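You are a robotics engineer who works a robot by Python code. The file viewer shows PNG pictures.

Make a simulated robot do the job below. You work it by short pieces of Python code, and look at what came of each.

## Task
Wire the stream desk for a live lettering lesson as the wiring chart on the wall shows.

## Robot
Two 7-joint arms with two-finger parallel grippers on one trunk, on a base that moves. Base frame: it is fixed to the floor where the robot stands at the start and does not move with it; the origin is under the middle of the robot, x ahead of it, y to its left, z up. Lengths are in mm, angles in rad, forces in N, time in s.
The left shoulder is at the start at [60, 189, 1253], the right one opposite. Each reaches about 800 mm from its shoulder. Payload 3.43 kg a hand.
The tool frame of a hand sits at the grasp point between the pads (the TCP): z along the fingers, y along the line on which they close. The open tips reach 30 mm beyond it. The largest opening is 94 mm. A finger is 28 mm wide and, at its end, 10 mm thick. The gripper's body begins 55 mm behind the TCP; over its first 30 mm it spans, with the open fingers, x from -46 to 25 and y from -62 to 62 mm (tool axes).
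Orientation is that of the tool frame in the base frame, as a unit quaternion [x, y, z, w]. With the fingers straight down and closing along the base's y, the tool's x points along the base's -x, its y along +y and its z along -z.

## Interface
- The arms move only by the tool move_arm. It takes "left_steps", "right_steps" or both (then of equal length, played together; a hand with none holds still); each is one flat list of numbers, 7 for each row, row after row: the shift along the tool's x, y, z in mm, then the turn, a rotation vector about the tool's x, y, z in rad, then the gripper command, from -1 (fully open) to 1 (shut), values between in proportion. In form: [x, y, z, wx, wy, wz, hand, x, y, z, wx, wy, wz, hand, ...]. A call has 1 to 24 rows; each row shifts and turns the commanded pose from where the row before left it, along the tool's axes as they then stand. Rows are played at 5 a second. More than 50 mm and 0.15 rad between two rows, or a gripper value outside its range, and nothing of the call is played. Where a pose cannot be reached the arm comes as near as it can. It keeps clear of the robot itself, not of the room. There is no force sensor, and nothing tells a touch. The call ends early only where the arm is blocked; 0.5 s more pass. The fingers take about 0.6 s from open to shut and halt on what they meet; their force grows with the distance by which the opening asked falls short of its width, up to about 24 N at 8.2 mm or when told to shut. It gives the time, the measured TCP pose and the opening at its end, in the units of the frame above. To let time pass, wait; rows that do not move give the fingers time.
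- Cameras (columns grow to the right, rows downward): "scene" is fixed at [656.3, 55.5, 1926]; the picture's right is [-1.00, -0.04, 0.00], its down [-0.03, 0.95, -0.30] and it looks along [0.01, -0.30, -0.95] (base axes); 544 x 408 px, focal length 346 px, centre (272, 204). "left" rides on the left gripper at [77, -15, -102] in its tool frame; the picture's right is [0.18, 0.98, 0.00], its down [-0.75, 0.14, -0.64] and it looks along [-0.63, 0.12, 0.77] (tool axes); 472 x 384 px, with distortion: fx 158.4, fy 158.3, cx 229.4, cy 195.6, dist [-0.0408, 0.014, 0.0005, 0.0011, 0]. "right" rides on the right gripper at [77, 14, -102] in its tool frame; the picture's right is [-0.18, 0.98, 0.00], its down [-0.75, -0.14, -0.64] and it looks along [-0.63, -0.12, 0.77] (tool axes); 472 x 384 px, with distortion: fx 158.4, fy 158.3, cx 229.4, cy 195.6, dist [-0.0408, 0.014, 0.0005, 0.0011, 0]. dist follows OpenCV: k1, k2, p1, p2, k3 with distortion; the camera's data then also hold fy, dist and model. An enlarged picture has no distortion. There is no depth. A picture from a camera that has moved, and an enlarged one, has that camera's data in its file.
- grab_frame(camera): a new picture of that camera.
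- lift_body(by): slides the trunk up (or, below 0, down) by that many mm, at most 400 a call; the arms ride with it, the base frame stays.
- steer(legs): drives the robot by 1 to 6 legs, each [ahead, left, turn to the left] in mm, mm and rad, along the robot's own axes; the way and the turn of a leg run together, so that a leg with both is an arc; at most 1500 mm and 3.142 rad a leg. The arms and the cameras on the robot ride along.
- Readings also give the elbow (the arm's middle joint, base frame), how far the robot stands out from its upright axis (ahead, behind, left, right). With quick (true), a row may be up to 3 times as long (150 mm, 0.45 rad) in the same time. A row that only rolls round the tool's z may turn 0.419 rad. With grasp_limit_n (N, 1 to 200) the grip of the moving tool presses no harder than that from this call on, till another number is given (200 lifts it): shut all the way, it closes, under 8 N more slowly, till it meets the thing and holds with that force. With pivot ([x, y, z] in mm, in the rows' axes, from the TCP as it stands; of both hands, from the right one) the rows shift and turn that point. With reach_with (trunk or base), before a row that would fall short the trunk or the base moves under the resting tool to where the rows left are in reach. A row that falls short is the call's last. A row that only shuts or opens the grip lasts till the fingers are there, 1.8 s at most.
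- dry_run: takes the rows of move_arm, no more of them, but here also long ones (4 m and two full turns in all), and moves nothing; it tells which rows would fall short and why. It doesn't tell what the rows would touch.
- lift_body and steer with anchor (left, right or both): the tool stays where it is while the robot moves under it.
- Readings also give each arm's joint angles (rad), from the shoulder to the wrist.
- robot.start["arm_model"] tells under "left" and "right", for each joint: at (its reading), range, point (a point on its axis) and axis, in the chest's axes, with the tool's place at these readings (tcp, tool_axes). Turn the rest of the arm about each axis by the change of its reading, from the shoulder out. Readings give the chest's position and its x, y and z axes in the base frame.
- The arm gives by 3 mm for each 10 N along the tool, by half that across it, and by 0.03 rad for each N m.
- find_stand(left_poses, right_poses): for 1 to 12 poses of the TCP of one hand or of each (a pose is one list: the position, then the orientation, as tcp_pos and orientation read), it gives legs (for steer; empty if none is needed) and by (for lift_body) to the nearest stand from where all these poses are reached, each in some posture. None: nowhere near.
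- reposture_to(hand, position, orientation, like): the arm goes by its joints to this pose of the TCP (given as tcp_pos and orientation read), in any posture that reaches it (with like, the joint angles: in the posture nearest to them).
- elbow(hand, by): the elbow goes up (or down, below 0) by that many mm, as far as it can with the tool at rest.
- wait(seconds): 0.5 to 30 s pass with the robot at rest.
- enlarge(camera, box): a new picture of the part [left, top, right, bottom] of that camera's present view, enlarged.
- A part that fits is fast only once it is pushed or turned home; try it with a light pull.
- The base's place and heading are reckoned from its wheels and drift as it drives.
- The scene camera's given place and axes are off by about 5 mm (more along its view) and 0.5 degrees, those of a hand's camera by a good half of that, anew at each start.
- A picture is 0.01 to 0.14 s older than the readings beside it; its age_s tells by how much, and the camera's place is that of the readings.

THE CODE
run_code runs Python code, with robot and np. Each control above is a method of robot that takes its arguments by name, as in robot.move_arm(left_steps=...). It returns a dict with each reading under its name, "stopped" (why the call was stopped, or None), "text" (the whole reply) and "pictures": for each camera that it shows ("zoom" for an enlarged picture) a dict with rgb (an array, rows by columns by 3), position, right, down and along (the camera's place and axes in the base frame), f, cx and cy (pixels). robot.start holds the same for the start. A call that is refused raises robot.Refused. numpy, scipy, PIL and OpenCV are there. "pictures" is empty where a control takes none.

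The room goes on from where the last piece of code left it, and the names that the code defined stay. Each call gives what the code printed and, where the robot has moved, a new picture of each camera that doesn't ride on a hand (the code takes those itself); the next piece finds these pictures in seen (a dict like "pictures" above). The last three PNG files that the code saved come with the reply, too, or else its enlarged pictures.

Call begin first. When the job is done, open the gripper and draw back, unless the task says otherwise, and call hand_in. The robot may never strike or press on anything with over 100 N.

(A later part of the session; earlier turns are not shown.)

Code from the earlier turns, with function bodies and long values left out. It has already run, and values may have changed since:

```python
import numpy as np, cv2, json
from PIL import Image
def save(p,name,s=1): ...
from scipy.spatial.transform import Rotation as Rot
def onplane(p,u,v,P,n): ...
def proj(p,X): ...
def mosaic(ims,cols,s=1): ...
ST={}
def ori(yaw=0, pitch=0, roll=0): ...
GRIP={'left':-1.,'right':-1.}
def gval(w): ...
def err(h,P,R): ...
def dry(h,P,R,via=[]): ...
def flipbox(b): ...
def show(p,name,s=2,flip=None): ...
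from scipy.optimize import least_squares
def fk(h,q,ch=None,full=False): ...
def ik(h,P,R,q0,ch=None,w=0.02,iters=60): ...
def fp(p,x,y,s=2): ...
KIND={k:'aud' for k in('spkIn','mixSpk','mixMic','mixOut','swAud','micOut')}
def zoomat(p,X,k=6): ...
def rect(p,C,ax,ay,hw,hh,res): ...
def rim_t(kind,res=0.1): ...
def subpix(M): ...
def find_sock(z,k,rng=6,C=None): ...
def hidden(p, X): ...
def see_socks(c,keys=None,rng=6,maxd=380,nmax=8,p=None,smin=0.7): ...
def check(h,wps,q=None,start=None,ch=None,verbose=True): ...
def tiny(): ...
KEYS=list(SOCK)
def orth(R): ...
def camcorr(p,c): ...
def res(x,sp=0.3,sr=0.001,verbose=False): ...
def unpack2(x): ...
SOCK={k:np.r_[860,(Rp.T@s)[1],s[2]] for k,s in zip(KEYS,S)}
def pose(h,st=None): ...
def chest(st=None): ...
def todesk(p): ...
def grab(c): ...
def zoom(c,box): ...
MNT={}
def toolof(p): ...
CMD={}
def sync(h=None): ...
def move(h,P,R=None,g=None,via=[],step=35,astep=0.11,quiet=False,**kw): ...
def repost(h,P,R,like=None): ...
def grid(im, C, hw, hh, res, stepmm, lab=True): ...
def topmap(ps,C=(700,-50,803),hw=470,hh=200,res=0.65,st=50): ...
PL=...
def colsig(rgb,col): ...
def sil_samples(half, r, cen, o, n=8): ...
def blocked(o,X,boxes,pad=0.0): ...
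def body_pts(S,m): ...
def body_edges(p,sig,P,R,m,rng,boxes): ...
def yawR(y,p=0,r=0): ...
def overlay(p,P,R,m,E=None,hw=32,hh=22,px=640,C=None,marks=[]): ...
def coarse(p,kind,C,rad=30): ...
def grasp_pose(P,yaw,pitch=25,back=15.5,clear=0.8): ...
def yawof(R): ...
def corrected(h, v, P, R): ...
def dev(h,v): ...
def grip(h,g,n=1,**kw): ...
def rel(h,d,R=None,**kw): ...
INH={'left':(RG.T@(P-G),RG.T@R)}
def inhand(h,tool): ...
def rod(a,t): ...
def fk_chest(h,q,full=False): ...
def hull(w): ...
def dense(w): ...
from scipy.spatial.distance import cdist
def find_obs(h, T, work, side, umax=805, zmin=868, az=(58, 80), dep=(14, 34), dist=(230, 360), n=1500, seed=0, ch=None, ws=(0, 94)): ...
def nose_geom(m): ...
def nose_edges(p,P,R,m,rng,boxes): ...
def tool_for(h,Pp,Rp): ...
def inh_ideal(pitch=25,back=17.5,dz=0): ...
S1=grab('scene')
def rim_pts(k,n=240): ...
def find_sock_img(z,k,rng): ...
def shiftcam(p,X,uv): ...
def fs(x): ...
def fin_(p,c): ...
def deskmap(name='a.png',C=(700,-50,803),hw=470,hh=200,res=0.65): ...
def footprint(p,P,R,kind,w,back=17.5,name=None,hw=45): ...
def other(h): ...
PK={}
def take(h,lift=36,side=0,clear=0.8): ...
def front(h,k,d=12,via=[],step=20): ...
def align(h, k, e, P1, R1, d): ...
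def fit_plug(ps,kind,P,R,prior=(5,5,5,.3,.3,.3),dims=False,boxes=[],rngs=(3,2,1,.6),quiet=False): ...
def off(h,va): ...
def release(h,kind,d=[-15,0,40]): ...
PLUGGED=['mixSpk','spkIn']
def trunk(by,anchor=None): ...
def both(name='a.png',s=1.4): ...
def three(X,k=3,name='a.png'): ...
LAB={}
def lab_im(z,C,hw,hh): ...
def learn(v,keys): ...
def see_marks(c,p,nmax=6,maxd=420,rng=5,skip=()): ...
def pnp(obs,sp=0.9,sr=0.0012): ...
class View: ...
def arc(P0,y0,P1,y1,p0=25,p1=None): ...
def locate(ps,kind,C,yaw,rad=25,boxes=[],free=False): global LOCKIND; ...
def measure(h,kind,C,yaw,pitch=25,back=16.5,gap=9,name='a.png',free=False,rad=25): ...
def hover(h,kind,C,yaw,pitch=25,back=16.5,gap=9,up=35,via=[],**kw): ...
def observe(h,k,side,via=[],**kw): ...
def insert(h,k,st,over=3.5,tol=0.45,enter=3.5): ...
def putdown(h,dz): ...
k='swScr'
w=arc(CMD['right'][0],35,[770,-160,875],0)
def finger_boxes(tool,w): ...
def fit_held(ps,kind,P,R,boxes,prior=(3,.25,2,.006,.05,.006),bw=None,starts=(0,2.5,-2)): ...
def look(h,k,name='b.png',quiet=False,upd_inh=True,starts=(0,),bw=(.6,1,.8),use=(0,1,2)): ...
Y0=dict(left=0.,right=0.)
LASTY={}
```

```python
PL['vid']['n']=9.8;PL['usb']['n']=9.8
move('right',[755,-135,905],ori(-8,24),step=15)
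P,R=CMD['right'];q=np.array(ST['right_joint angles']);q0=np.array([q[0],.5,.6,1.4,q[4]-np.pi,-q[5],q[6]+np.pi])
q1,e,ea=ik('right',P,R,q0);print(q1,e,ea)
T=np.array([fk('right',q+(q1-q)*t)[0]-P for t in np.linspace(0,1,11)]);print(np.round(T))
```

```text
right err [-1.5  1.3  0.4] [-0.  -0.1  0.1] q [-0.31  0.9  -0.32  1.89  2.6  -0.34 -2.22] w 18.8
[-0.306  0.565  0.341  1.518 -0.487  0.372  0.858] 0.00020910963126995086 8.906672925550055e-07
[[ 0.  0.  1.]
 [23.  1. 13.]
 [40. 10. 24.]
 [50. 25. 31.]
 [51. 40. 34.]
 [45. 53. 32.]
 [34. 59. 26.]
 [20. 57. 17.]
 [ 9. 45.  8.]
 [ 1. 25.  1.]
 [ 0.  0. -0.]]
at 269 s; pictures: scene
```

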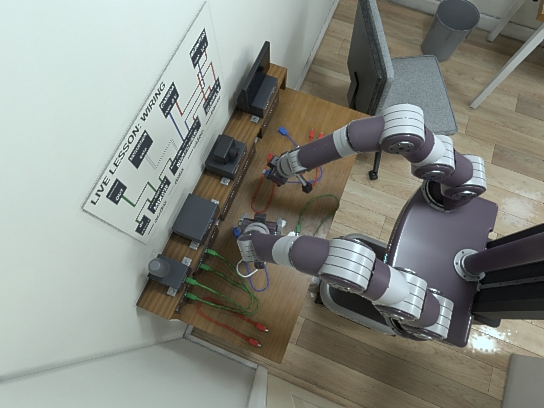

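```python
OL=CMD['left'];rel('left',[0,90,30],quiet=True)
move('right',[715,-150,900],ori(-10,20),step=15)
P,R=CMD['right'];q=np.array(ST['right_joint angles']);q0=np.array([q[0],.5,.6,1.4,q[4]-np.pi,-q[5],q[6]+np.pi])
q1,e,ea=ik('right',P,R,q0,w=0);print(q1,e,ea)
T=np.array([fk('right',q+(q1-q)*t)[0]-P for t in np.linspace(0,1,11)]);print(T.min(0),T.max(0))
assert T[:,0].max()<70 and T[:,2].min()>-20
repost('right',P,R,q1)
front('right',k,d=8,step=15)
move('left',*OL)
st=look('right',k,starts=(0,2))
```

```text
right err [-0.5  2.3  1.6] [ 0.1 -0.1  0.2] q [-0.29  0.82 -0.29  2.02  2.64 -0.32 -2.22] w 18.8
[-0.29   0.392  0.546  1.525 -0.402  0.389  0.803] 1.0814189785859735e-05 1.59151120752942e-07
[-0.559 -0.22  -0.131] [53.594 58.874 31.758]
Traceback (most recent call last):
  File "code66", line 8, in <module>
    repost('right',P,R,q1)
    ~~~~~~^^^^^^^^^^^^^^^^
  File "code19", line 62, in repost
    r=upd(robot.reposture_to(hand=h,position=[float(x) for x in RD@(np.array(P,float)-OD)],orientation=[float(x) for x in Rot.from_matrix(RD@R).as_quat()],**kw))
          ~~~~~~~~~~~~~~~~~~^^^^^^^^^^^^^^^^^^^^^^^^^^^^^^^^^^^^^^^^^^^^^^^^^^^^^^^^^^^^^^^^^^^^^^^^^^^^^^^^^^^^^^^^^^^^^^^^^^^^^^^^^^^^^^^^^^^^^^^^^^^^^^^^^^^^
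Refused: it found no way there; nothing moved
at 271 s; pictures: scene
```

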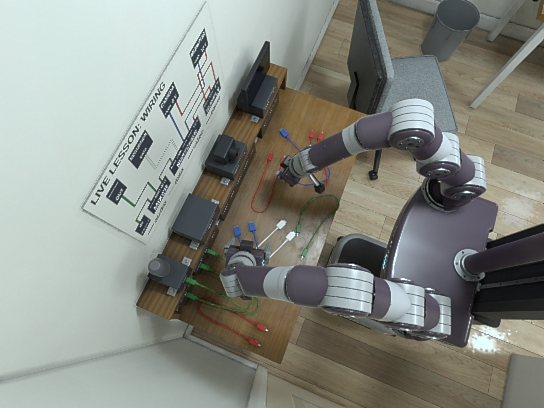

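```python
q=np.array(ST['right_joint angles']);P,R=CMD['right'];P0,R0=fk('right',q)
def wq(a,b): 
    x=q.copy();x[4]=a;x[5]=b;x[6]=q[6]+(q[4]-a);return x
path=[(2.3,-.3),(1.9,-.27),(1.6,-.22),(1.5,0),(1.4,.22),(1.0,.3),(.5,.36),(0,.38),(-.4,.39)]
w=[]
for a_,b_ in path:
    p,r_=fk('right',wq(a_,b_));w.append((P+p-P0,r_@R0.T@R));print(np.round(w[-1][0]),end=' ')
print()
for x in w:
    move('right',*x,step=15,astep=.06,quiet=True);print(np.round(ST['right_joint angles'],2))
```

```text
[ 732. -160.  908.] [ 752. -161.  919.] [ 765. -150.  926.] [ 756. -106.  923.] [736. -66. 923.] [711. -66. 912.] [689. -89. 898.] [ 688. -126.  892.] [ 699. -154.  895.] 
[-0.29  0.82 -0.3   2.02  2.31 -0.3  -1.9 ]
[-0.29  0.84 -0.34  2.04  1.92 -0.27 -1.51]
[-0.29  0.87 -0.39  2.06  1.65 -0.22 -1.24]
[-0.3   0.84 -0.34  2.04  1.68 -0.01 -1.26]
[-0.29  0.79 -0.23  1.99  1.41  0.22 -1.  ]
[-0.3   0.78 -0.22  1.98  0.98  0.3  -0.56]
[-0.3   0.78 -0.21  1.98  0.5   0.36 -0.08]
[-0.29  0.77 -0.2   1.97 -0.01  0.39  0.42]
[-0.3   0.77 -0.2   1.96 -0.4   0.4   0.81]
at 281 s; pictures: scene
```

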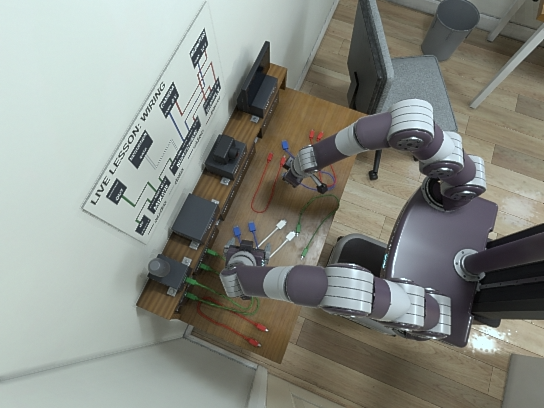

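```python
front('right',k,d=7,step=15)
move('left',*OL)
st=look('right',k,starts=(0,2));print(LASTY)
```

```text
right maxerr 0.0 min|j6| 0.29 j6max 0.39 max|j5| 0.40 max|j7| 0.77 zmin 842 umax 831 vmax -84 qend [-0.23  0.78  0.29  1.34 -0.35  0.29  0.53]
right err [-1.7  1.8  1.8] [0.3 0.2 0.2] q [-0.23  1.01 -0.2   1.63 -0.43  0.25  0.61] w 18.8
left err [0.6 1.1 0.4] [-0.2 -0.1 -0.2] q [ 0.04  0.73  0.05  1.66  0.83  0.76 -1.99] w 94.1
right pnp ['swCam', 'swDisk', 'swAud', 'sup19', 'sup12'] [ 1.2 -0.8  0.4  0.2 -0.6  0.5] res 0.05
left pnp ['recD', 'mixOut', 'swAud', 'swScr'] [-0.4 -0.5  0.2  1.  -1.   0.2] res 0.04
held: shift [ 0.03 -0.14 -0.02] turn [ 0.  0. -0.] n [16, 9, 19] [0, 3, 5] tip-sock [-5.92 -1.68 -0.97] ypr [-0.2 -0.2 -0.2] gap 15.7
{'right': np.float64(-0.1469596300536163)}
at 284 s; pictures: scene, b.png
```

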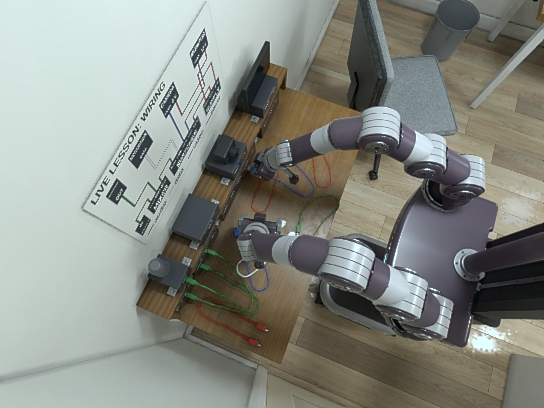

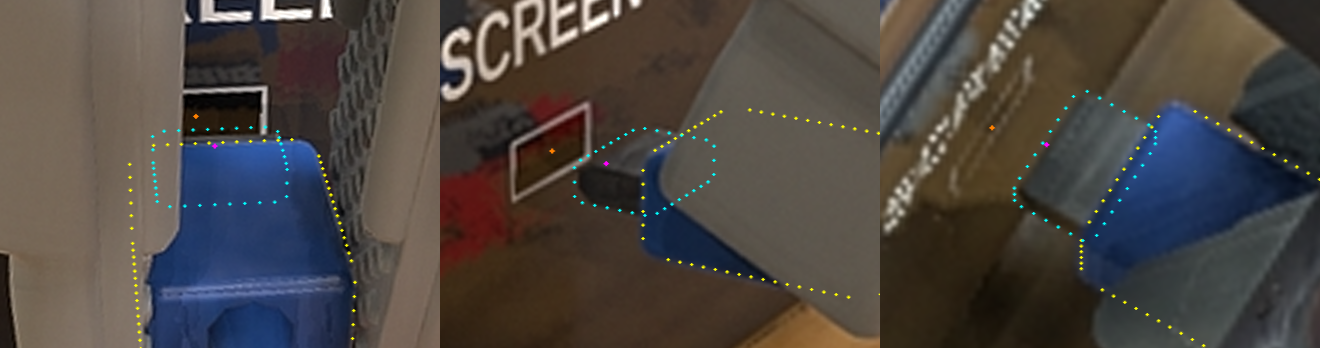

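```python
insert('right',k,st)
```

```text
held: shift [ 0.02 -0.16  0.01] turn [ 0.  -0.4 -0.1] n [16, 9, 19] [0, 3, 6] tip-sock [-3.28  0.67  0.42] ypr [-0.2 -0.6 -0.2] gap 13.1
held: shift [-0.07 -0.16 -0.03] turn [-0.  -0.1 -0.1] n [16, 9, 19] [0, 3, 6] tip-sock [-2.96  0.54  0.57] ypr [-0.2 -0.6 -0.2] gap 12.8
held: shift [-0.21 -0.1   0.13] turn [ 0.   0.2 -0. ] n [15, 8, 18] [0, 2, 4] tip-sock [ 1.76 -0.58 -0.05] ypr [-0.1 -0.2 -0.2] gap 8.0
defl [-1.4 -0.8 -0. ]
Traceback (most recent call last):
  File "code69", line 2, in <module>
    insert('right',k,st)
    ~~~~~~^^^^^^^^^^^^^^
  File "code58", line 13, in insert
    if e[0]<1.8: save(np.vstack(ims),'b.png');raise RuntimeError('nose did not enter')
                                              ^^^^^^^^^^^^^^^^^^^^^^^^^^^^^^^^^^^^^^^^
RuntimeError: nose did not enter
at 287 s; pictures: scene, b.png
```

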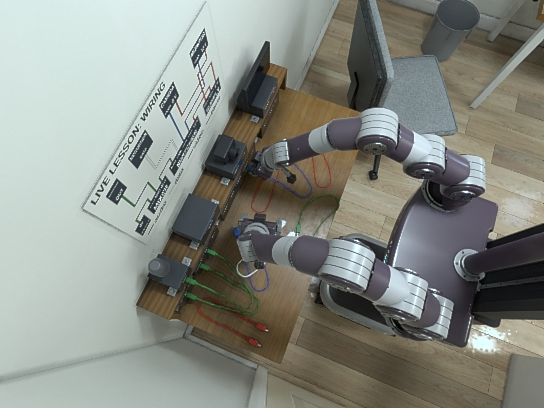

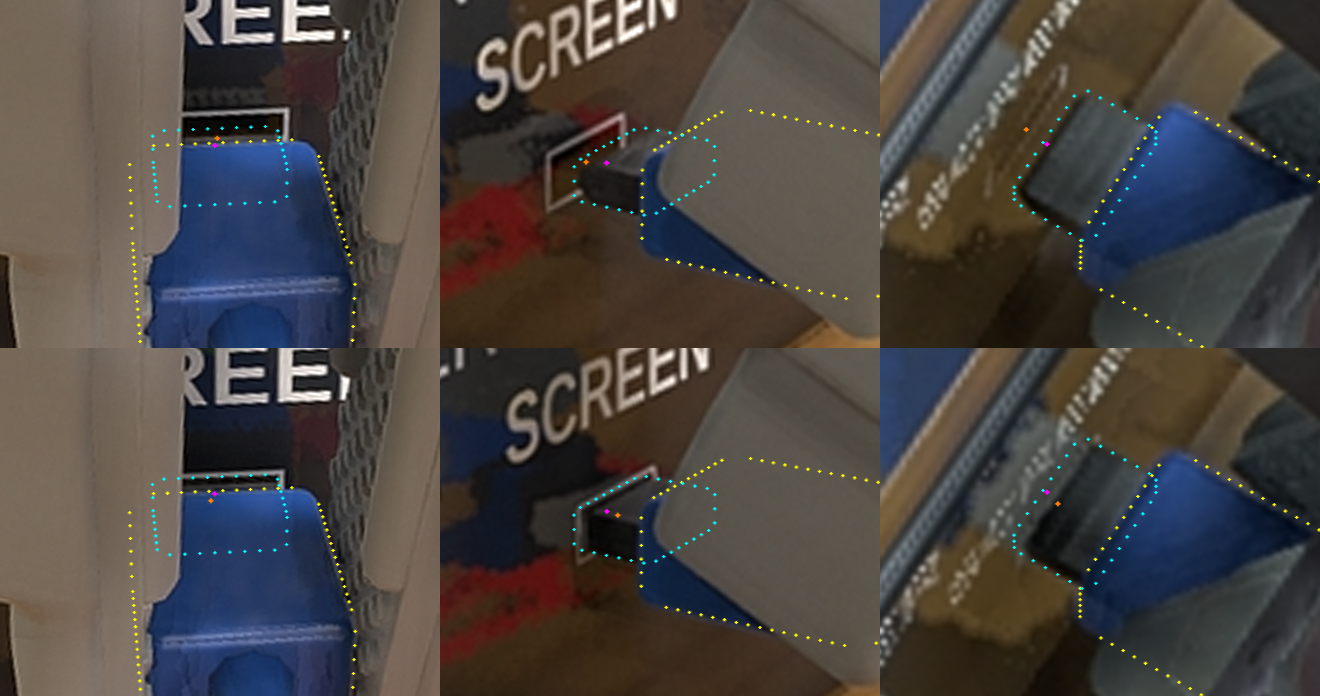

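```python
rel('right',[0.5,0.5,0],quiet=True);rel('right',[2,0,0],step=1,quiet=True)
st=look('right',k,quiet=True);print(off('right',st[3])-PK['right']['o0'])
```

```text
held: shift [ 0.19 -0.11 -0.07] turn [-0.  -0.2 -0. ] n [15, 8, 19] [0, 1, 2] tip-sock [ 3.79 -0.2  -0.04] ypr [-0.2 -0.4 -0.2] gap 6.0
[-2.092 -0.839 -0.036]
at 288 s; pictures: scene, b.png
```

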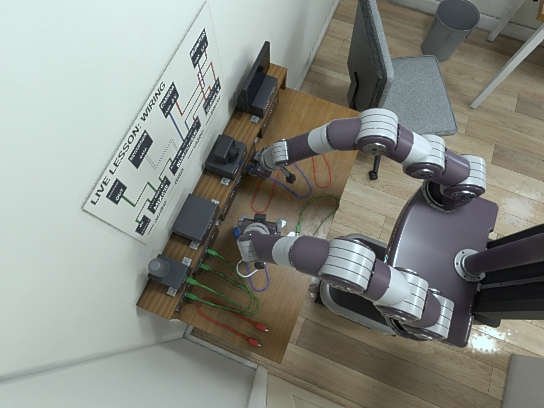

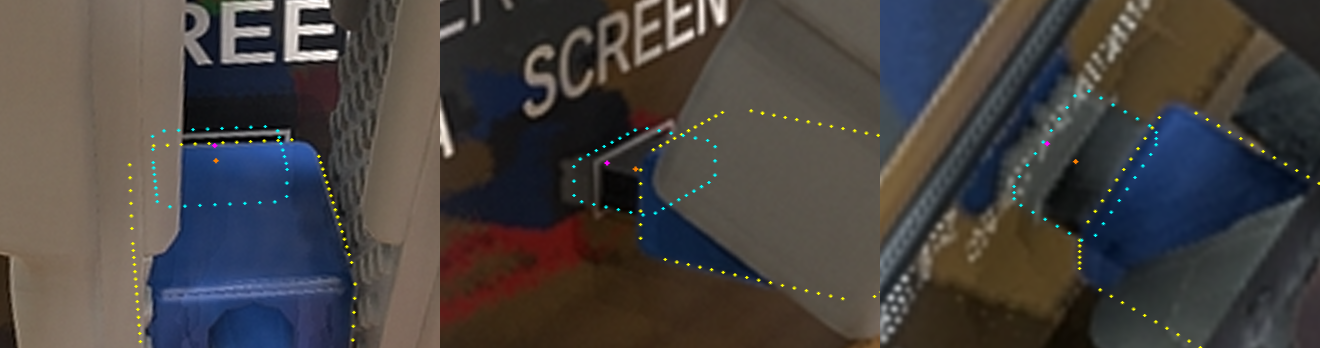

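```python
def pushhome(h,k,st,over=3.5,ims=None,maxdef=6.5):
    e,P1,R1,va,vb=st;o0=PK[h]['o0'];ims=ims or [np.array(Image.open('b.png'))]
    def L():
        r=look(h,k,quiet=True);ims.append(np.array(Image.open('b.png')));return r
    rel(h,[860-P1[0]+(off(h,va)-o0)[0]+over,0,0],step=2,quiet=True)
    for i in range(4):
        e,P1,R1,va,vb=L();df=(off(h,va)-o0)[0];print('defl %.1f'%df)
        if 860-P1[0]<0.8 and df<-2.2: break
        if df<-maxdef: save(np.vstack(ims[-2:]),'b.png');raise RuntimeError('not home')
        rel(h,[1.5,0,0],step=1,quiet=True)
    else: save(np.vstack(ims[-2:]),'b.png');raise RuntimeError('not home')
    g0=860-P1[0];rel(h,[df-1.5,0,0],step=1.5,quiet=True);e,P1,R1,va,vb=L();df=(off(h,va)-o0)[0];print('pull defl %.1f'%df)
    save(np.vstack([ims[0],ims[-1]]),'b.png',.8)
    if 860-P1[0]>max(g0,.3)+.5 or df<0.6: raise RuntimeError('pull test unclear')
    rel(h,[df+.5,0,0],quiet=True);print(k,'HOME');PLUGGED.append(k)
def insert(h,k,st,over=3.5,tol=0.45,enter=4):
    m=PL[PK[h]['kind']];e,P1,R1,va,vb=st;ims=[np.array(Image.open('b.png'))]
    def L():
        r=look(h,k,quiet=True);ims.append(np.array(Image.open('b.png')));return r
    for i in range(5):
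        if max(abs(e[1]),abs(e[2]))<tol+.07*i and -4.6<e[0]<-1.5 and np.linalg.norm(Rot.from_matrix(R1).as_rotvec())<.025: break
        align(h,k,e*[1,1,1],P1,R1,3.0);e,P1,R1,va,vb=L()
    else: raise RuntimeError('not aligned')
    ims=ims[-1:];o0=off(h,va);PK[h]['o0']=o0
    if max(abs(e[1:]))>.25: rel(h,[0.7,-e[1]*.6,-e[2]*.6],quiet=True);e[0]+=.7
    rel(h,[-e[0]+enter,0,0],step=2,quiet=True);st=L();print('defl',np.round(off(h,st[3])-o0,1))
    if st[0][0]<1.9: save(np.vstack(ims),'b.png');raise RuntimeError('nose did not enter')
    pushhome(h,k,st,over,ims[:1])
pushhome('right',k,st)
```

```text
held: shift [ 0.01 -0.01  0.07] turn [-0.  -0.4  0.1] n [14, 8, 19] [0, 0, 0] tip-sock [ 8.81 -0.    0.35] ypr [-0.1 -0.5 -0.3] gap 1.0
defl -4.3
held: shift [-0.29  0.04  0.11] turn [-0.  -0.1  0. ] n [14, 6, 4] [0, 0, 0] tip-sock [9.14 0.05 0.53] ypr [-0.2 -0.5 -0.4] gap 0.7
defl -5.2
held: shift [ 0.31  0.1  -0.28] turn [-0.  -0.   0.1] n [14, 5, 4] [0, 0, 0] tip-sock [9.42 0.05 0.36] ypr [-0.1 -1.2 -0.2] gap 0.4
pull defl 1.2
swScr HOME
at 291 s; pictures: scene, b.png
```

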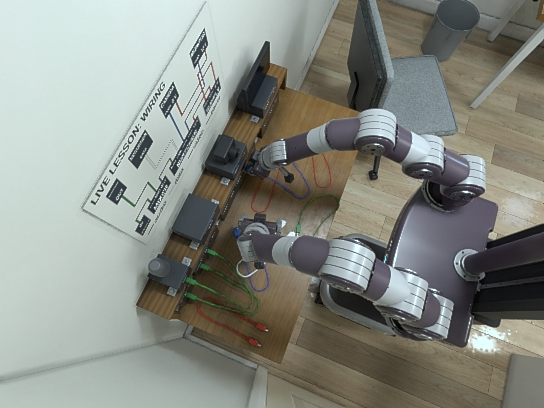

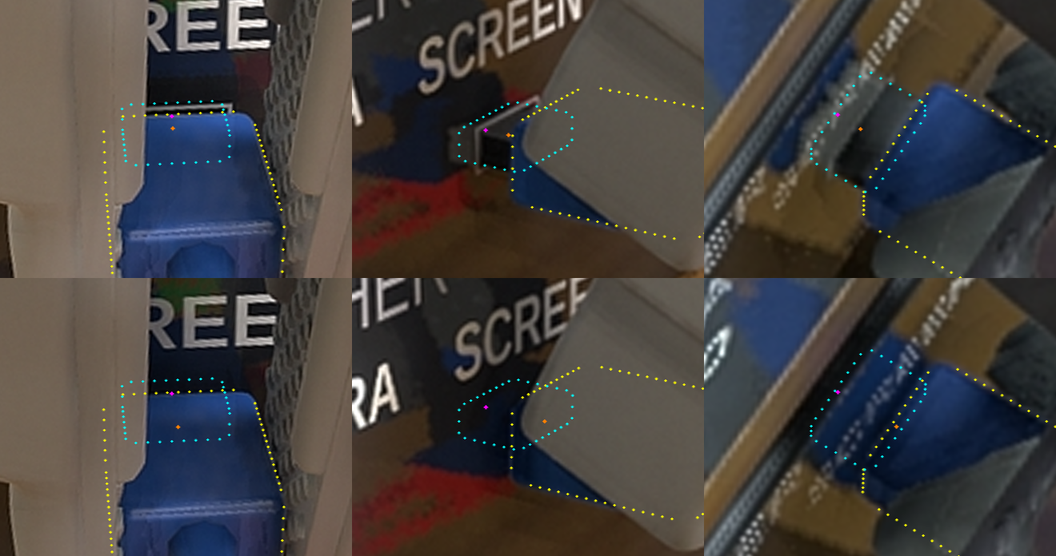

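```python
release('right','vid')
move('right',[700,-420,1000],ori(0,10),via=[([775,-146,960],ori(0,15))])
def gapview(c,ks,name='b.png',v=None):
    v=v or View(c,quiet=True);ims=[]
    for k in ks:
        m=PL[KIND[k]];ims.append(overlay(v.at(SOCK[k]-[8,0,0]),SOCK[k],np.eye(3),m,C=SOCK[k]-[8,0,0],hw=22,hh=15,px=400))
    save(np.hstack(ims),name)
gapview('left',['swScr'])
move('left',[640,350,1030],ori(0,15),via=[([700,80,1000],ori(-50,25))])
deskmap()
```

```text
right width 31.5
right err [ 0.1 -1.6  1.3] [ 0.3  0.1 -0.1] q [ 0.38  0.66 -0.22  1.71  0.09  0.83 -0.44] w 31.5
left err [ 2.5 -0.6 -0.7] [ 0.2 -0.1 -0.1] q [ 0.62  0.4  -0.04  1.8   0.22  0.78 -0.74] w 94.1
at 299 s; pictures: scene, b.png, a.png
```

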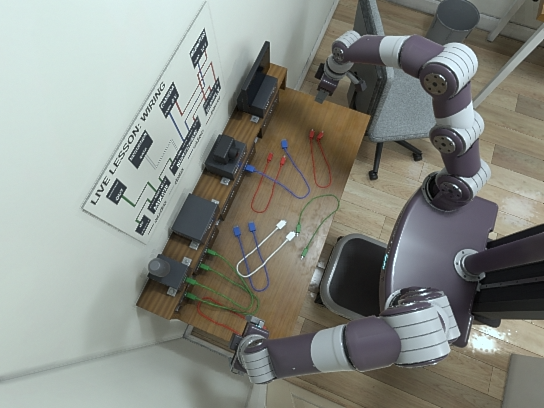

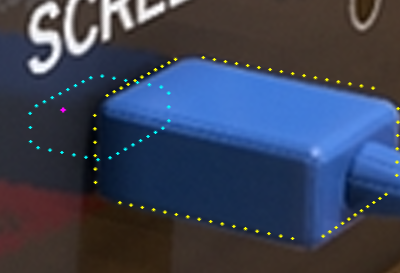

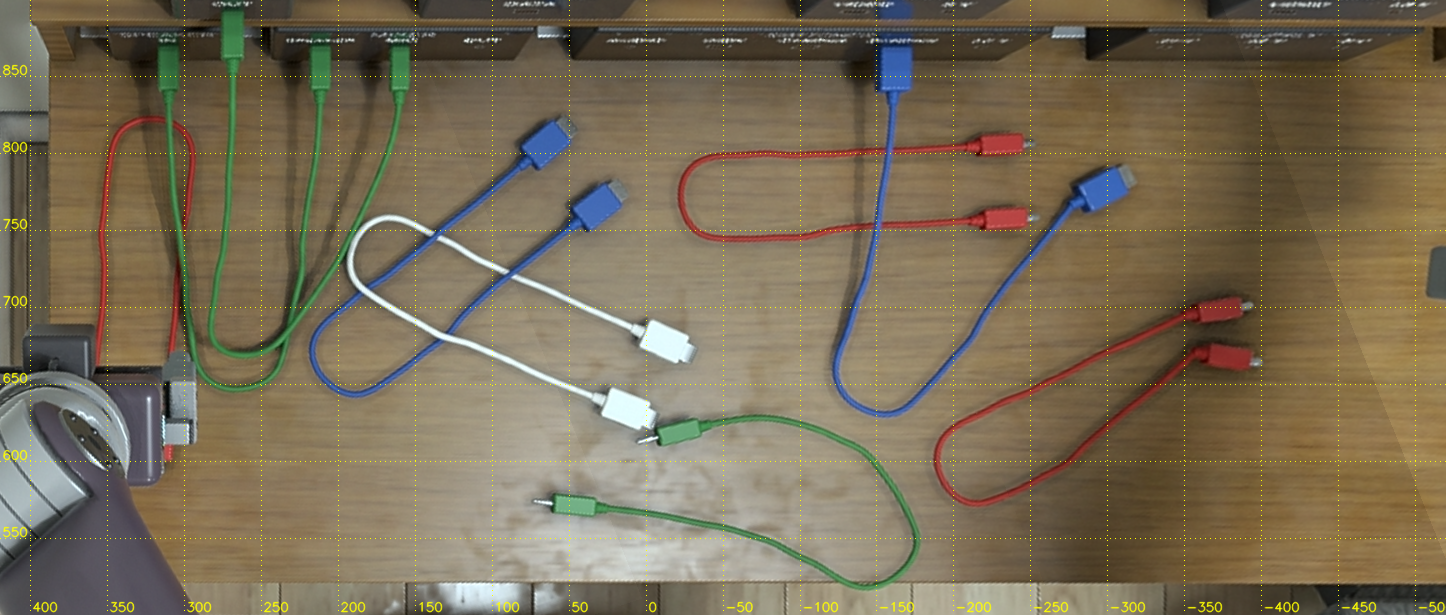

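```python
trunk(-30)
w=arc(CMD['left'][0],0,[720,120,950],-55,15,22)
G,RG=grasp_pose([774,21,806],-56)
e,q=check('left',w+[(G,RG)])
INH['left']=inh_ideal(25,17)
check('left',arc(G+[0,0,40],-56,[780,-85,875],0)+[tool_for('left',SOCK['swCam'],np.eye(3))],q=q,start=(G,RG))
hover('left','vid',[766,33],-56,via=w,back=17)
```

```text
chest [ 198.  -61. 1041.] L [ 637.  350. 1002.] R [ 700. -419.  971.]
left maxerr 0.0 min|j6| 0.52 j6max 0.76 max|j5| 0.77 max|j7| 1.60 zmin 806 umax 816 vmax 401 qend [-0.01  0.72  0.31  1.46  0.77  0.52 -1.6 ]
left maxerr 0.0 min|j6| 0.30 j6max 0.62 max|j5| 0.76 max|j7| 1.52 zmin 813 umax 849 vmax 176 qend [-0.41  0.91  0.26  0.97 -0.3   0.62  0.64]
left maxerr 0.0 min|j6| 0.52 j6max 0.76 max|j5| 0.77 max|j7| 1.61 zmin 806 umax 815 vmax 401 qend [-0.01  0.71  0.32  1.46  0.77  0.52 -1.61]
left err [2.5 0.3 1.5] [-0.5 -0.1  0.3] q [-0.01  0.79 -0.03  1.69  0.72  0.54 -1.56] w 42.5
vid at [772.7  22.9 806. ] ypr [-50.9   0.5   0.7] score 42
at 303 s; pictures: scene, a.png
```

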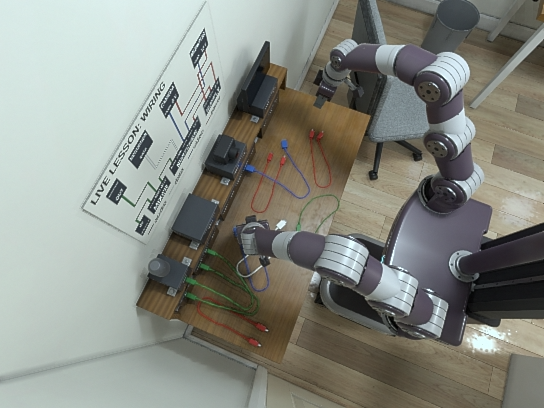

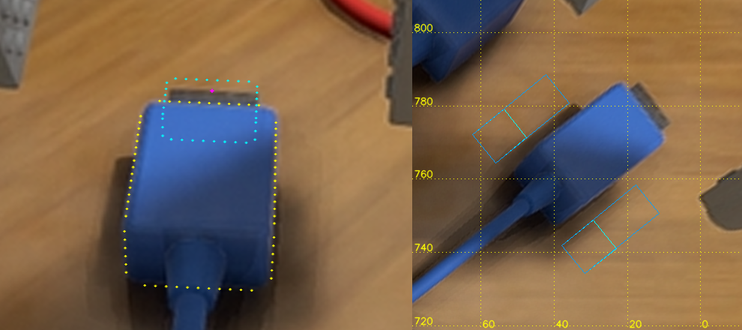

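```python
take('left')
k='swCam'
w=arc(CMD['left'][0],-51,[775,-85,875],0)
front('left',k,d=10,via=w,step=15)
observe('left',k,-1,via=[([690,-330,960],ori(45,25))],az=(62,80))
st=look('left',k,starts=(0,2,-2));print(LASTY)
```

```text
left width 28.7
to go [-1.2 -0.9 -2.5]
left width 19.0
left err [2.1 0.7 0.5] [ 0.1 -0.3 -0. ] q [-0.01  0.76 -0.01  1.72  0.76  0.49 -1.5 ] w 19.0
left maxerr 0.0 min|j6| 0.29 j6max 0.56 max|j5| 0.73 max|j7| 1.39 zmin 841 umax 830 vmax 170 qend [-0.42  0.84  0.27  1.1  -0.34  0.56  0.7 ]
left err [ 1.8 -0.2  1.9] [-0.1 -0.   0.1] q [-0.43  1.02 -0.14  1.38 -0.38  0.51  0.73] w 19.0
Traceback (most recent call last):
  File "code74", line 6, in <module>
    observe('left',k,-1,via=[([690,-330,960],ori(45,25))],az=(62,80))
    ~~~~~~~^^^^^^^^^^^^^^^^^^^^^^^^^^^^^^^^^^^^^^^^^^^^^^^^^^^^^^^^^^
  File "code56", line 4, in observe
    o=find_obs(oh,SOCK[k]-[10,0,0],Tt,side,**kw);e,q=check(oh,list(via)+[o[:2]])
  File "code25", line 37, in find_obs
    raise RuntimeError('no observer pose (%d candidates)'%len(c))
RuntimeError: no observer pose (14 candidates)
at 311 s; pictures: scene, 1193_zoom.png
```

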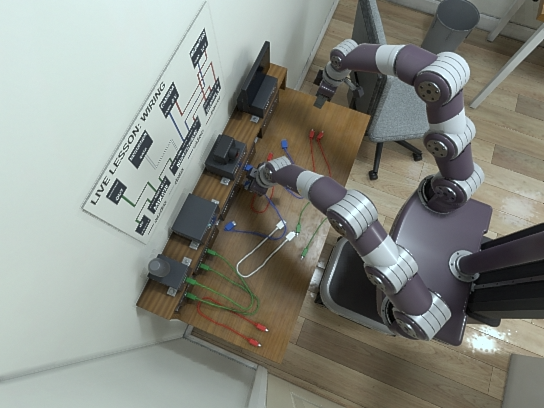

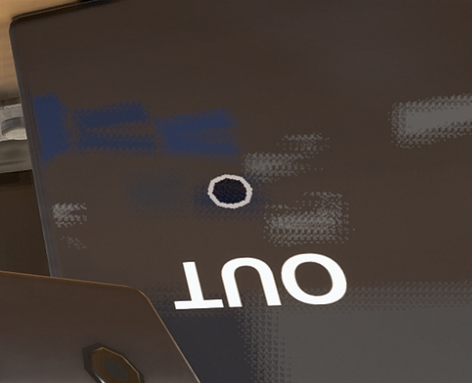

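```python
def find_obs(h,T,work,side,umax=805,zmin=868,az=(48,80),dep=(14,36),dist=(230,380),n=7000,seed=0,ch=None,ws=(0,94)):
    rs=np.random.RandomState(seed);t,Rm=MNT[h];W=work[0]+dense(20)@work[1].T;c=[];DN={w:dense(w) for w in ws}
    for i in range(n):
        a,d,L=rs.uniform(*az),rs.uniform(*dep),rs.uniform(*dist);w=ws[i%len(ws)]
        dirv=yawR(-side*a,d)@[1,0,0];C=T-L*dirv;R=ori(-side*(a+rs.uniform(-40,45)),rs.uniform(15,52));P=C-R@t
        H=P+DN[w]@R.T
        if H[:,0].max()>umax or H[:,2].min()<zmin or H[:,1].max()>440 or H[:,1].min()<-540: continue
        x=(R@Rm).T@dirv
        if x[2]<0.3 or abs(x[0]/x[2])>1.15 or abs(x[1]/x[2])>0.9: continue
        if blocked(C,T+np.array([[0,0,0],[-25,0,0],[12,0,0]]),finger_boxes((P,R),w),4).any(): continue
        if cdist(H,W).min()<45: continue
        c.append((abs(a-72)/8+d/12+L/80,P,R,w,(a,d,L)))
    c.sort(key=lambda x:x[0]);q0=np.array(ST[h+'_joint angles'])
    for s,P,R,w,info in c[:250]:
        q,e,ea=ik(h,P,R,q0,ch,iters=30)
        if e<.5 and ea<.005 and 0.25<q[5]<0.88 and abs(q[4])<2.2 and abs(q[6])<2.8 and q[3]>0.5:
            print('obs',np.round(P),'yaw/pitch',np.round([yawof(-R),np.degrees(np.arccos(-R[2,2]))]),'w',w,'az/dep/L',np.round(info),'q',np.round(q,2));return P,R,w
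    raise RuntimeError('no observer pose (%d candidates)'%len(c))
observe('left',k,-1,via=[([690,-330,960],ori(45,25))])
st=look('left',k,starts=(0,2,-2));print(LASTY)
```

```text
obs [ 749. -304.  937.] yaw/pitch [49. 47.] w 0 az/dep/L [ 57.  16. 375.] q [ 0.39  0.58  0.22  1.62  1.2   0.85 -2.16]
right maxerr 0.0 min|j6| 0.73 j6max 0.85 max|j5| 1.19 max|j7| 2.15 zmin 916 umax 806 vmax -250 qend [ 0.39  0.54  0.3   1.57  1.19  0.85 -2.15]
right err [-0.4  0.9  0. ] [-0.1  0.2  0. ] q [ 0.39  0.75 -0.12  1.83  1.23  0.84 -2.21] w 0.0
left pnp ['swScr*', 'sw12', 'swAud', 'mixOut', 'mixSpk*'] [-1.4  0.5  0.1 -0.4  1.2 -0.4] res 0.40
right pnp ['mon19', 'monV', 'sup12', 'sup8', 'sup19'] [ 0.3  0.7  0.4 -0.5  0.3  0.4] res 1.84
held: shift [ 1.15  0.16 -0.69] turn [-0.1  1.7  0.1] n [14, 12, 18] [0, 3, 5] tip-sock [-10.3   -0.92  -3.37] ypr [0.  1.7 0. ] gap 20.1
{'right': np.float64(0.11454890023676265), 'left': np.float64(0.20086163405489585)}
at 314 s; pictures: scene, b.png
```

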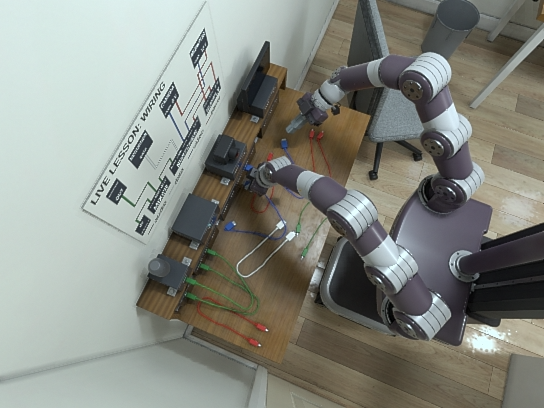

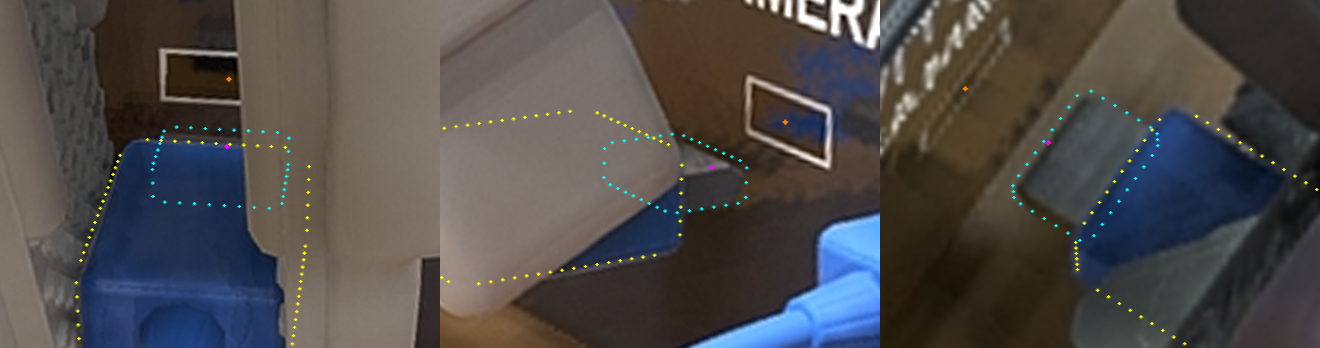

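```python
def resid(v):
    for ob in v.obs:
        p=camcorr(ob['p'],v.d);X=onplane(p,*ob['uv'],[860,0,0],[1,0,0]);print('  ',v.c,ob['k'],np.round(X-ob['W'],2)[1:],round(float(ob['s']),2))
resid(st[3]);resid(st[4])
BAD={'mon19'};ALLOBS=[]
def see_marks(c,p,nmax=6,maxd=430,rng=5,skip=(),near=None):
    cand=[]
    for k in KEYS:
        for typ in('s','l'):
            if k in skip or k in BAD or (typ=='s' and k in PLUGGED) or (typ=='l' and k not in LAB): continue
            X=SOCK[k] if typ=='s' else LAB[k]['C'];d=X-p['position'];n=np.linalg.norm(d)
            if d@p['along']<0.45*n or n>maxd or d[0]<0.33*n: continue
            u,v=proj(p,X)[0]
            if not(22<u<450 and 20<v<364): continue
            w=4 if typ=='s' else 9
            if hidden(p,X+[0,w,0]) or hidden(p,X-[0,w,0]): continue
            cand.append((n if near is None else np.linalg.norm(X-near),k,typ,X));break
    out=[];tries=0
    for n,k,typ,W in sorted(cand,key=lambda x:x[0]):
        if len(out)>=nmax or tries>=nmax+4: break
        tries+=1;z=zoomat(p,W)
        if typ=='s': X,uv,s=find_sock(z,k,rng);ok=s>.72
        else:
            T=LAB[k]['T'];i,j,s=subpix(cv2.matchTemplate(lab_im(z,W,10+rng,6+rng),T,cv2.TM_CCOEFF_NORMED))
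            X=W+np.array([0,-(i*.1-rng),-(j*.1-rng)]);uv=proj(z,X)[0];ok=s>.85
        if ok: out.append(dict(k=k+('' if typ=='s' else '*'),W=W,X=X,uv=uv,s=s,p={a:b for a,b in z.items() if a!='rgb'}))
    return out
class View:
    def __init__(s,c,nmax=5,quiet=False,skip=(),rng=5,sp=0.9,sr=0.0012,near=None):
        s.c=c;s.raw=grab(c);s.obs=see_marks(c,s.raw,nmax,skip=skip,rng=rng,near=near) if nmax else []
        s.d,s.e=pnp(s.obs,sp,sr) if s.obs else (np.zeros(6),0)
        s.p=camcorr(s.raw,s.d)
        if len(s.obs)>=4: ALLOBS.append(s.obs)
        if not quiet or s.e>.3: print(c,'pnp',[o['k'] for o in s.obs],np.round(s.d*[1,1,1,1e3,1e3,1e3],1),'res %.2f'%s.e)
    def at(s,X,k=6): return camcorr(zoomat(s.raw,np.array(X,float),k),s.d)
    def tool(s): return toolof(s.p)
def look(h,k,name='b.png',quiet=False,upd_inh=True,starts=(0,),bw=(.6,1,.8),use=(0,1,2)):
    kind=PK[h]['kind'];m=PL[kind];o=other(h)
    va=View(h,quiet=quiet,skip=(k,));vb=View(o,quiet=quiet,near=SOCK[k])
    Pp,Rp=inhand(h,va.tool());bx=finger_boxes(va.tool(),ST[h+'_grip_width']+1)+finger_boxes(vb.tool(),ST[o+'_grip_width'])
    zb=vb.at(Pp,6);za=va.at(Pp+Rp@[-10,0,0],4);zs=zoomat(S1,Pp,6);ps=[za,zb,zs]
    P1,R1=fit_held([ps[i] for i in use],kind,Pp,Rp,bx,bw=[bw[i] for i in use],starts=starts)
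    e=P1+R1@[m['n'],0,0]-SOCK[k];print(' tip-sock',np.round(e,2),'ypr',np.round(Rot.from_matrix(R1).as_euler('ZYX',degrees=True),1),'gap %.1f'%(860-P1[0]))
    if upd_inh:
        Pt,Rt=va.tool();a=Rt.T@(P1-Pt);LASTY[h]=round(float(a[1]),2);a[1]=Y0[h];f=Rt.T@R1[:,0];ph=np.degrees(np.arctan2(f[2],-f[0]));INH[h]=(a,ori(0,ph).T)
    save(mosaic([overlay(p,P1,R1,m,C=P1+[3,0,0],marks=[SOCK[k]],hw=24,hh=19,px=440) for p in ps],3),name)
    return e,P1,R1,va,vb
vv=View('right',nmax=9);resid(vv)
Xm=find_sock(vv.at(SOCK['mon19']),'mon19');print('mon19 on plane',Xm,'cam',vv.p['position'])
st=look('left',k);resid(st[3])
```

```text
left swScr* [-0.13 -0.08] 0.99
   left sw12 [0.04 0.01] 0.87
   left swAud [0.04 0.04] 0.91
   left mixOut [0.4  0.16] 0.91
   left mixSpk* [ 0.   -0.11] 0.95
   right mon19 [-1.31 -0.04] 0.84
   right monV [ 0.03 -0.03] 0.89
   right sup12 [-0.02 -0.03] 0.88
   right sup8 [ 0.03 -0.03] 0.88
   right sup19 [-0.04  0.02] 0.87
right pnp ['monV', 'sup12', 'sup8', 'sup19', 'sw12', 'camV', 'swCam'] [ 0.2  0.8  0.2 -0.3  1.2  0.1] res 0.08
   right monV [0.07 0.01] 0.89
   right sup12 [-0.03 -0.02] 0.88
   right sup8 [-0.    0.01] 0.88
   right sup19 [-0.   -0.02] 0.87
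   right sw12 [-0.03  0.03] 0.9
   right camV [-0.02  0.  ] 0.92
   right swCam [ 0.01 -0.  ] 0.92
mon19 on plane (array([ 860.   , -403.198,  926.541]), array([220.075, 187.848]), np.float32(0.83335876)) cam [ 653.27  -394.031  946.028]
left pnp ['swScr*', 'sw12', 'swAud', 'mixOut', 'mixSpk*'] [-1.4  0.5  0.1 -0.4  1.2 -0.4] res 0.40
right pnp ['swCam', 'camV', 'sw12', 'sup19', 'monV'] [ 0.3  0.8  0.1 -0.3  0.9  0.1] res 0.05
held: shift [-0.12  0.14 -0.  ] turn [-0.1  0.   0.1] n [14, 12, 18] [0, 3, 4] tip-sock [-10.42  -0.96  -3.39] ypr [-0.   1.7  0. ] gap 20.2
   left swScr* [-0.13 -0.08] 0.99
   left sw12 [0.04 0.01] 0.87
   left swAud [0.04 0.04] 0.91
   left mixOut [0.4  0.15] 0.91
   left mixSpk* [ 0.   -0.11] 0.95
at 314 s; pictures: b.png
```

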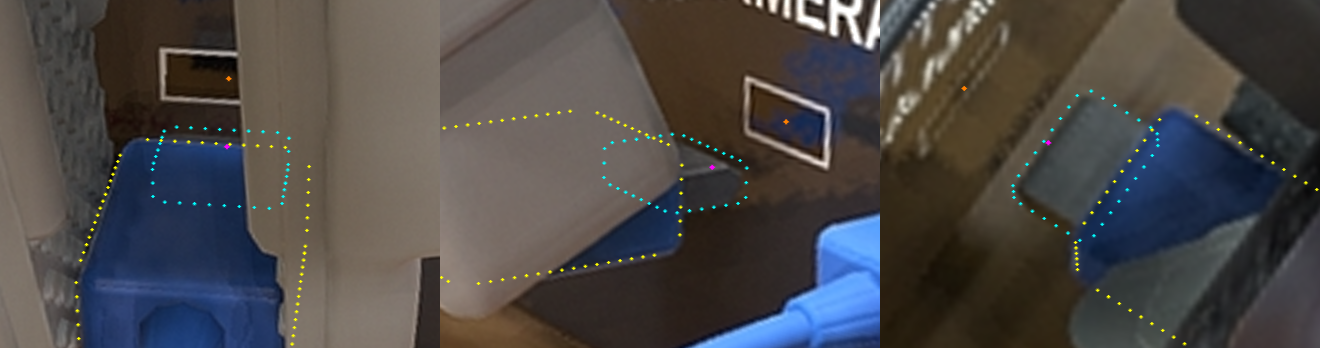

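```python
SOCK['mon19']=np.array([860,-403.2,926.53]);BAD=set()
def pnp(obs,sp=0.9,sr=0.0012):
    sg=[(0.12 if ob['k'][-1]=='*' else 0.07)*max(1,np.linalg.norm(ob['W']-ob['p']['position'])/220)**2 for ob in obs]
    def g(x):
        d=x*[1,1,1,.01,.01,.01];r=[]
        for ob in obs:
            p=camcorr(ob['p'],d);X=ob['W'];r.append((proj(p,X)[0]-ob['uv'])/p['f']*((X-p['position'])@p['along']))
        return np.array(r)
    def f(x):
        r=(g(x)/np.array(sg)[:,None]).ravel();return np.r_[np.sign(r)*2*np.sqrt(np.log1p(r*r/4)) if f.rob else r,x[:3]/sp,x[3:]*.01/sr]
    f.rob=False;x=least_squares(f,np.zeros(6)).x;f.rob=True;x=least_squares(f,x).x
    return x*[1,1,1,.01,.01,.01],np.abs(g(x)/np.array(sg)[:,None]).max()*.07
insert('left',k,st)
```

```text
held: shift [ 0.08  0.12 -0.1 ] turn [-0.1 -0.9  0.1] n [14, 13, 18] [0, 3, 4] tip-sock [-2.63  0.62 -0.06] ypr [-0.1 -0.5  0.1] gap 12.4
held: shift [0.01 0.14 0.03] turn [-0.   0.3  0.1] n [14, 12, 18] [0, 2, 5] tip-sock [-2.66  0.04 -0.18] ypr [-0.1 -0.2  0.1] gap 12.5
held: shift [-0.1   0.09  0.03] turn [-0.   0.8  0. ] n [14, 13, 18] [0, 2, 4] tip-sock [ 2.22  0.21 -0.33] ypr [-0.3  0.9  0.2] gap 7.6
defl [-1.6  0.3  0.4]
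held: shift [ 0.15 -0.02 -0.07] turn [ 0.  -1.6 -0. ] n [13, 13, 3] [0, 0, 0] tip-sock [ 9.36 -0.18  0.47] ypr [-0.3 -0.6  0.1] gap 0.4
defl -4.1
held: shift [ 0.14 -0.01 -0.1 ] turn [ 0.  -0.3 -0. ] n [12, 14, 2] [0, 0, 0] tip-sock [ 9.61 -0.19  0.62] ypr [-0.2 -1.6  0. ] gap 0.2
pull defl 1.3
swCam HOME
at 319 s; pictures: scene, b.png
```

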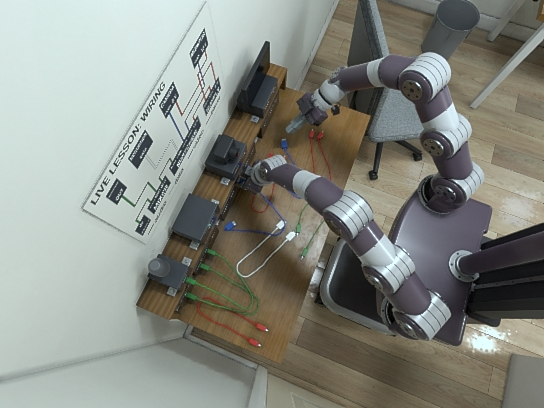

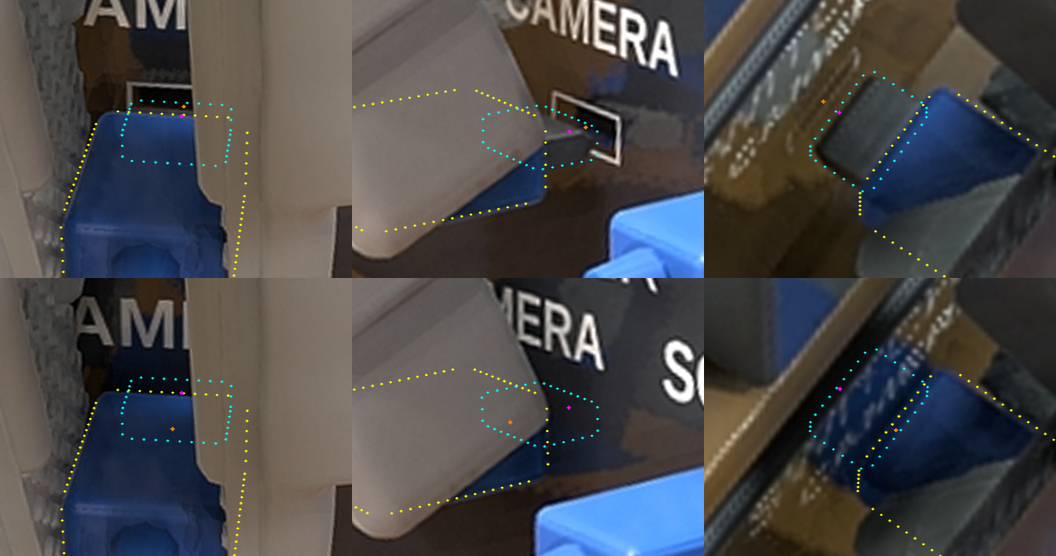

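```python
release('left','vid')
move('left',[640,350,1030],ori(0,15),via=[([770,-80,960],ori(0,18)),([720,150,1010],ori(0,15))])
gapview('right',['swCam','swScr'])
deskmap(C=(690,-80,803),hw=330,hh=185,res=0.6)
```

```text
left width 31.9
left err [-1.5  0.6 -0.9] [-0.2  0.   0.2] q [ 0.61  0.4  -0.11  1.78  0.2   0.86 -0.72] w 31.9
at 325 s; pictures: scene, b.png, a.png
```

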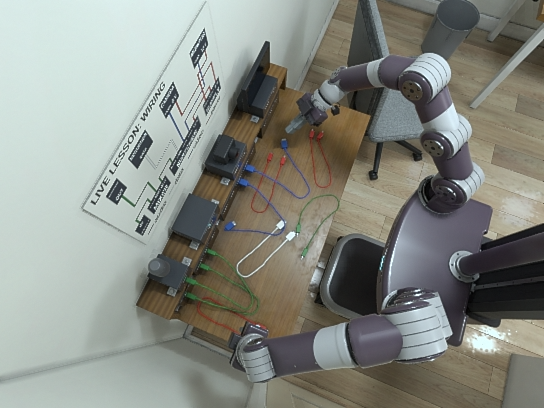

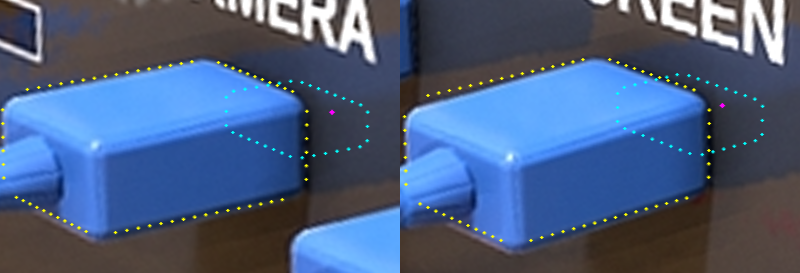

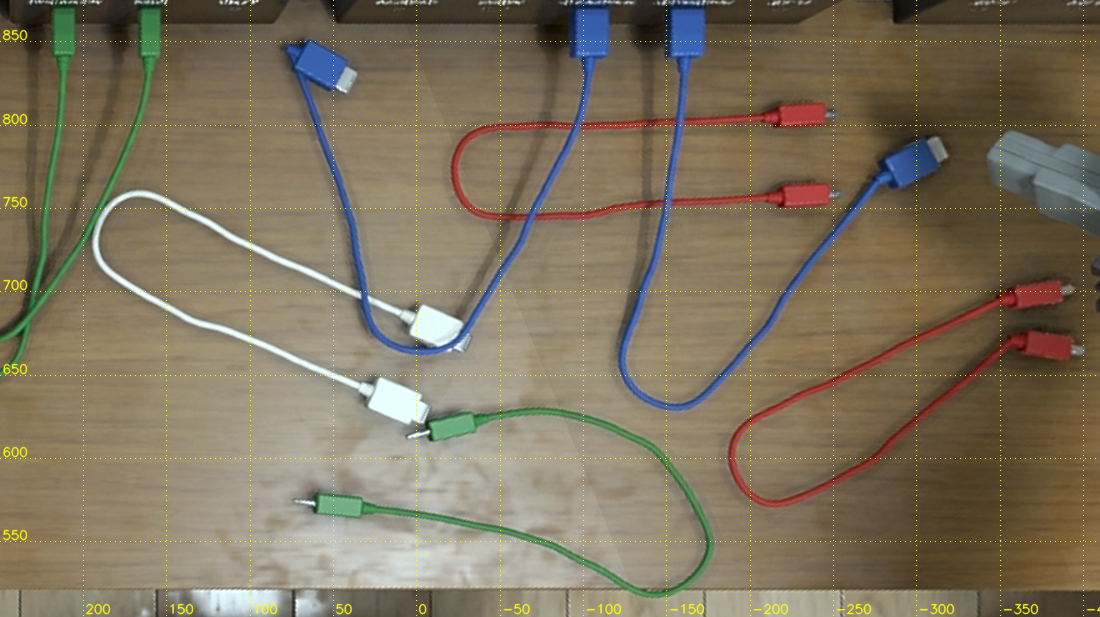

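```python
move('left',[750,60,900],ori(10,18),via=[([720,200,1000],ori(5,15))],g=gval(40))
va=View('left');z=va.at([825,58,806],3);show(z,'a.png',1.5)
save(topmap([va.p,z],(790,50,803),70,75,0.3,20),'b.png')
```

```text
left err [-0.7 -1.3  3.3] [-0.2 -0.2  0.1] q [-0.16  0.64  0.05  1.69 -0.24  0.47  0.55] w 39.7
left pnp ['swDisk', 'mixOut', 'swCam*', 'swScr*'] [ 0.3 -0.  -0.3  0.5 -0.5 -1.4] res 0.05
at 328 s; pictures: scene, a.png, b.png
```

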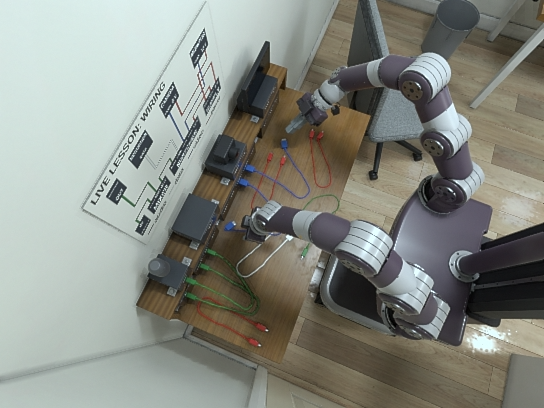

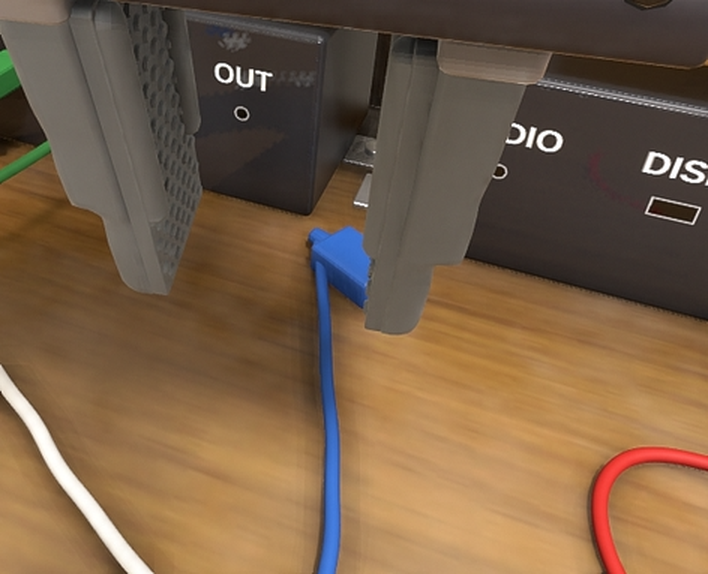

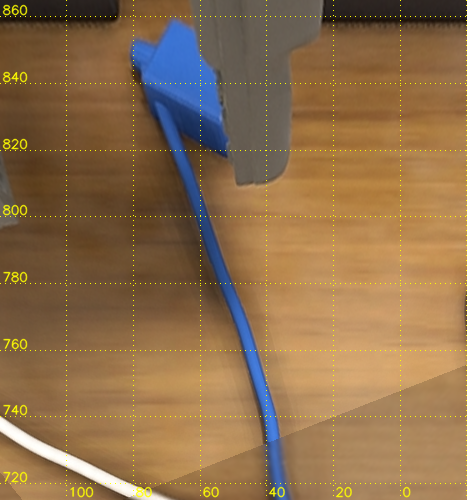

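```python
def pinch(h,v,X,yaw,pitch=15,w=18,clear=0.4):
    R=ori(yaw,pitch);G,RG=grasp_pose([X[0],X[1],0],yaw,pitch,back=-8,clear=clear)
    Pc,Rc=corrected(h,v,G,RG);move(h,Pc+[0,0,25],Rc,g=gval(w),quiet=True);grip(h,GRIP[h]);move(h,Pc+[0,0,3],Rc,step=10,quiet=True)
    v2=View(h,quiet=True,nmax=3);tg=G-v2.tool()[0];print('to go',np.round(tg,1));assert np.linalg.norm(tg)<8
    rel(h,tg,quiet=True);grip(h,1)
pinch('left',va,[785,54.5],19,pitch=18)
rel('left',[0,0,8],quiet=True)
rel('left',[-45,-12,0],step=10,quiet=True)
rel('left',[-40,-12,0],ori(10,14),step=10)
z=grab('left');show(zoomat(z,[760,40,806],2),'a.png',1.3);show(zoom('scene',[215,195,300,260]),'b.png',1.2)
```

```text
left width 17.9
to go [ 1.3 -0.9 -5. ]
left width 2.5
left err [ 1.1 -1.9  2.4] [-0.1 -0.2  0.2] q [-0.25  0.65  0.16  1.79 -0.32  0.34  0.72] w 2.5
at 335 s; pictures: scene, a.png, b.png
```

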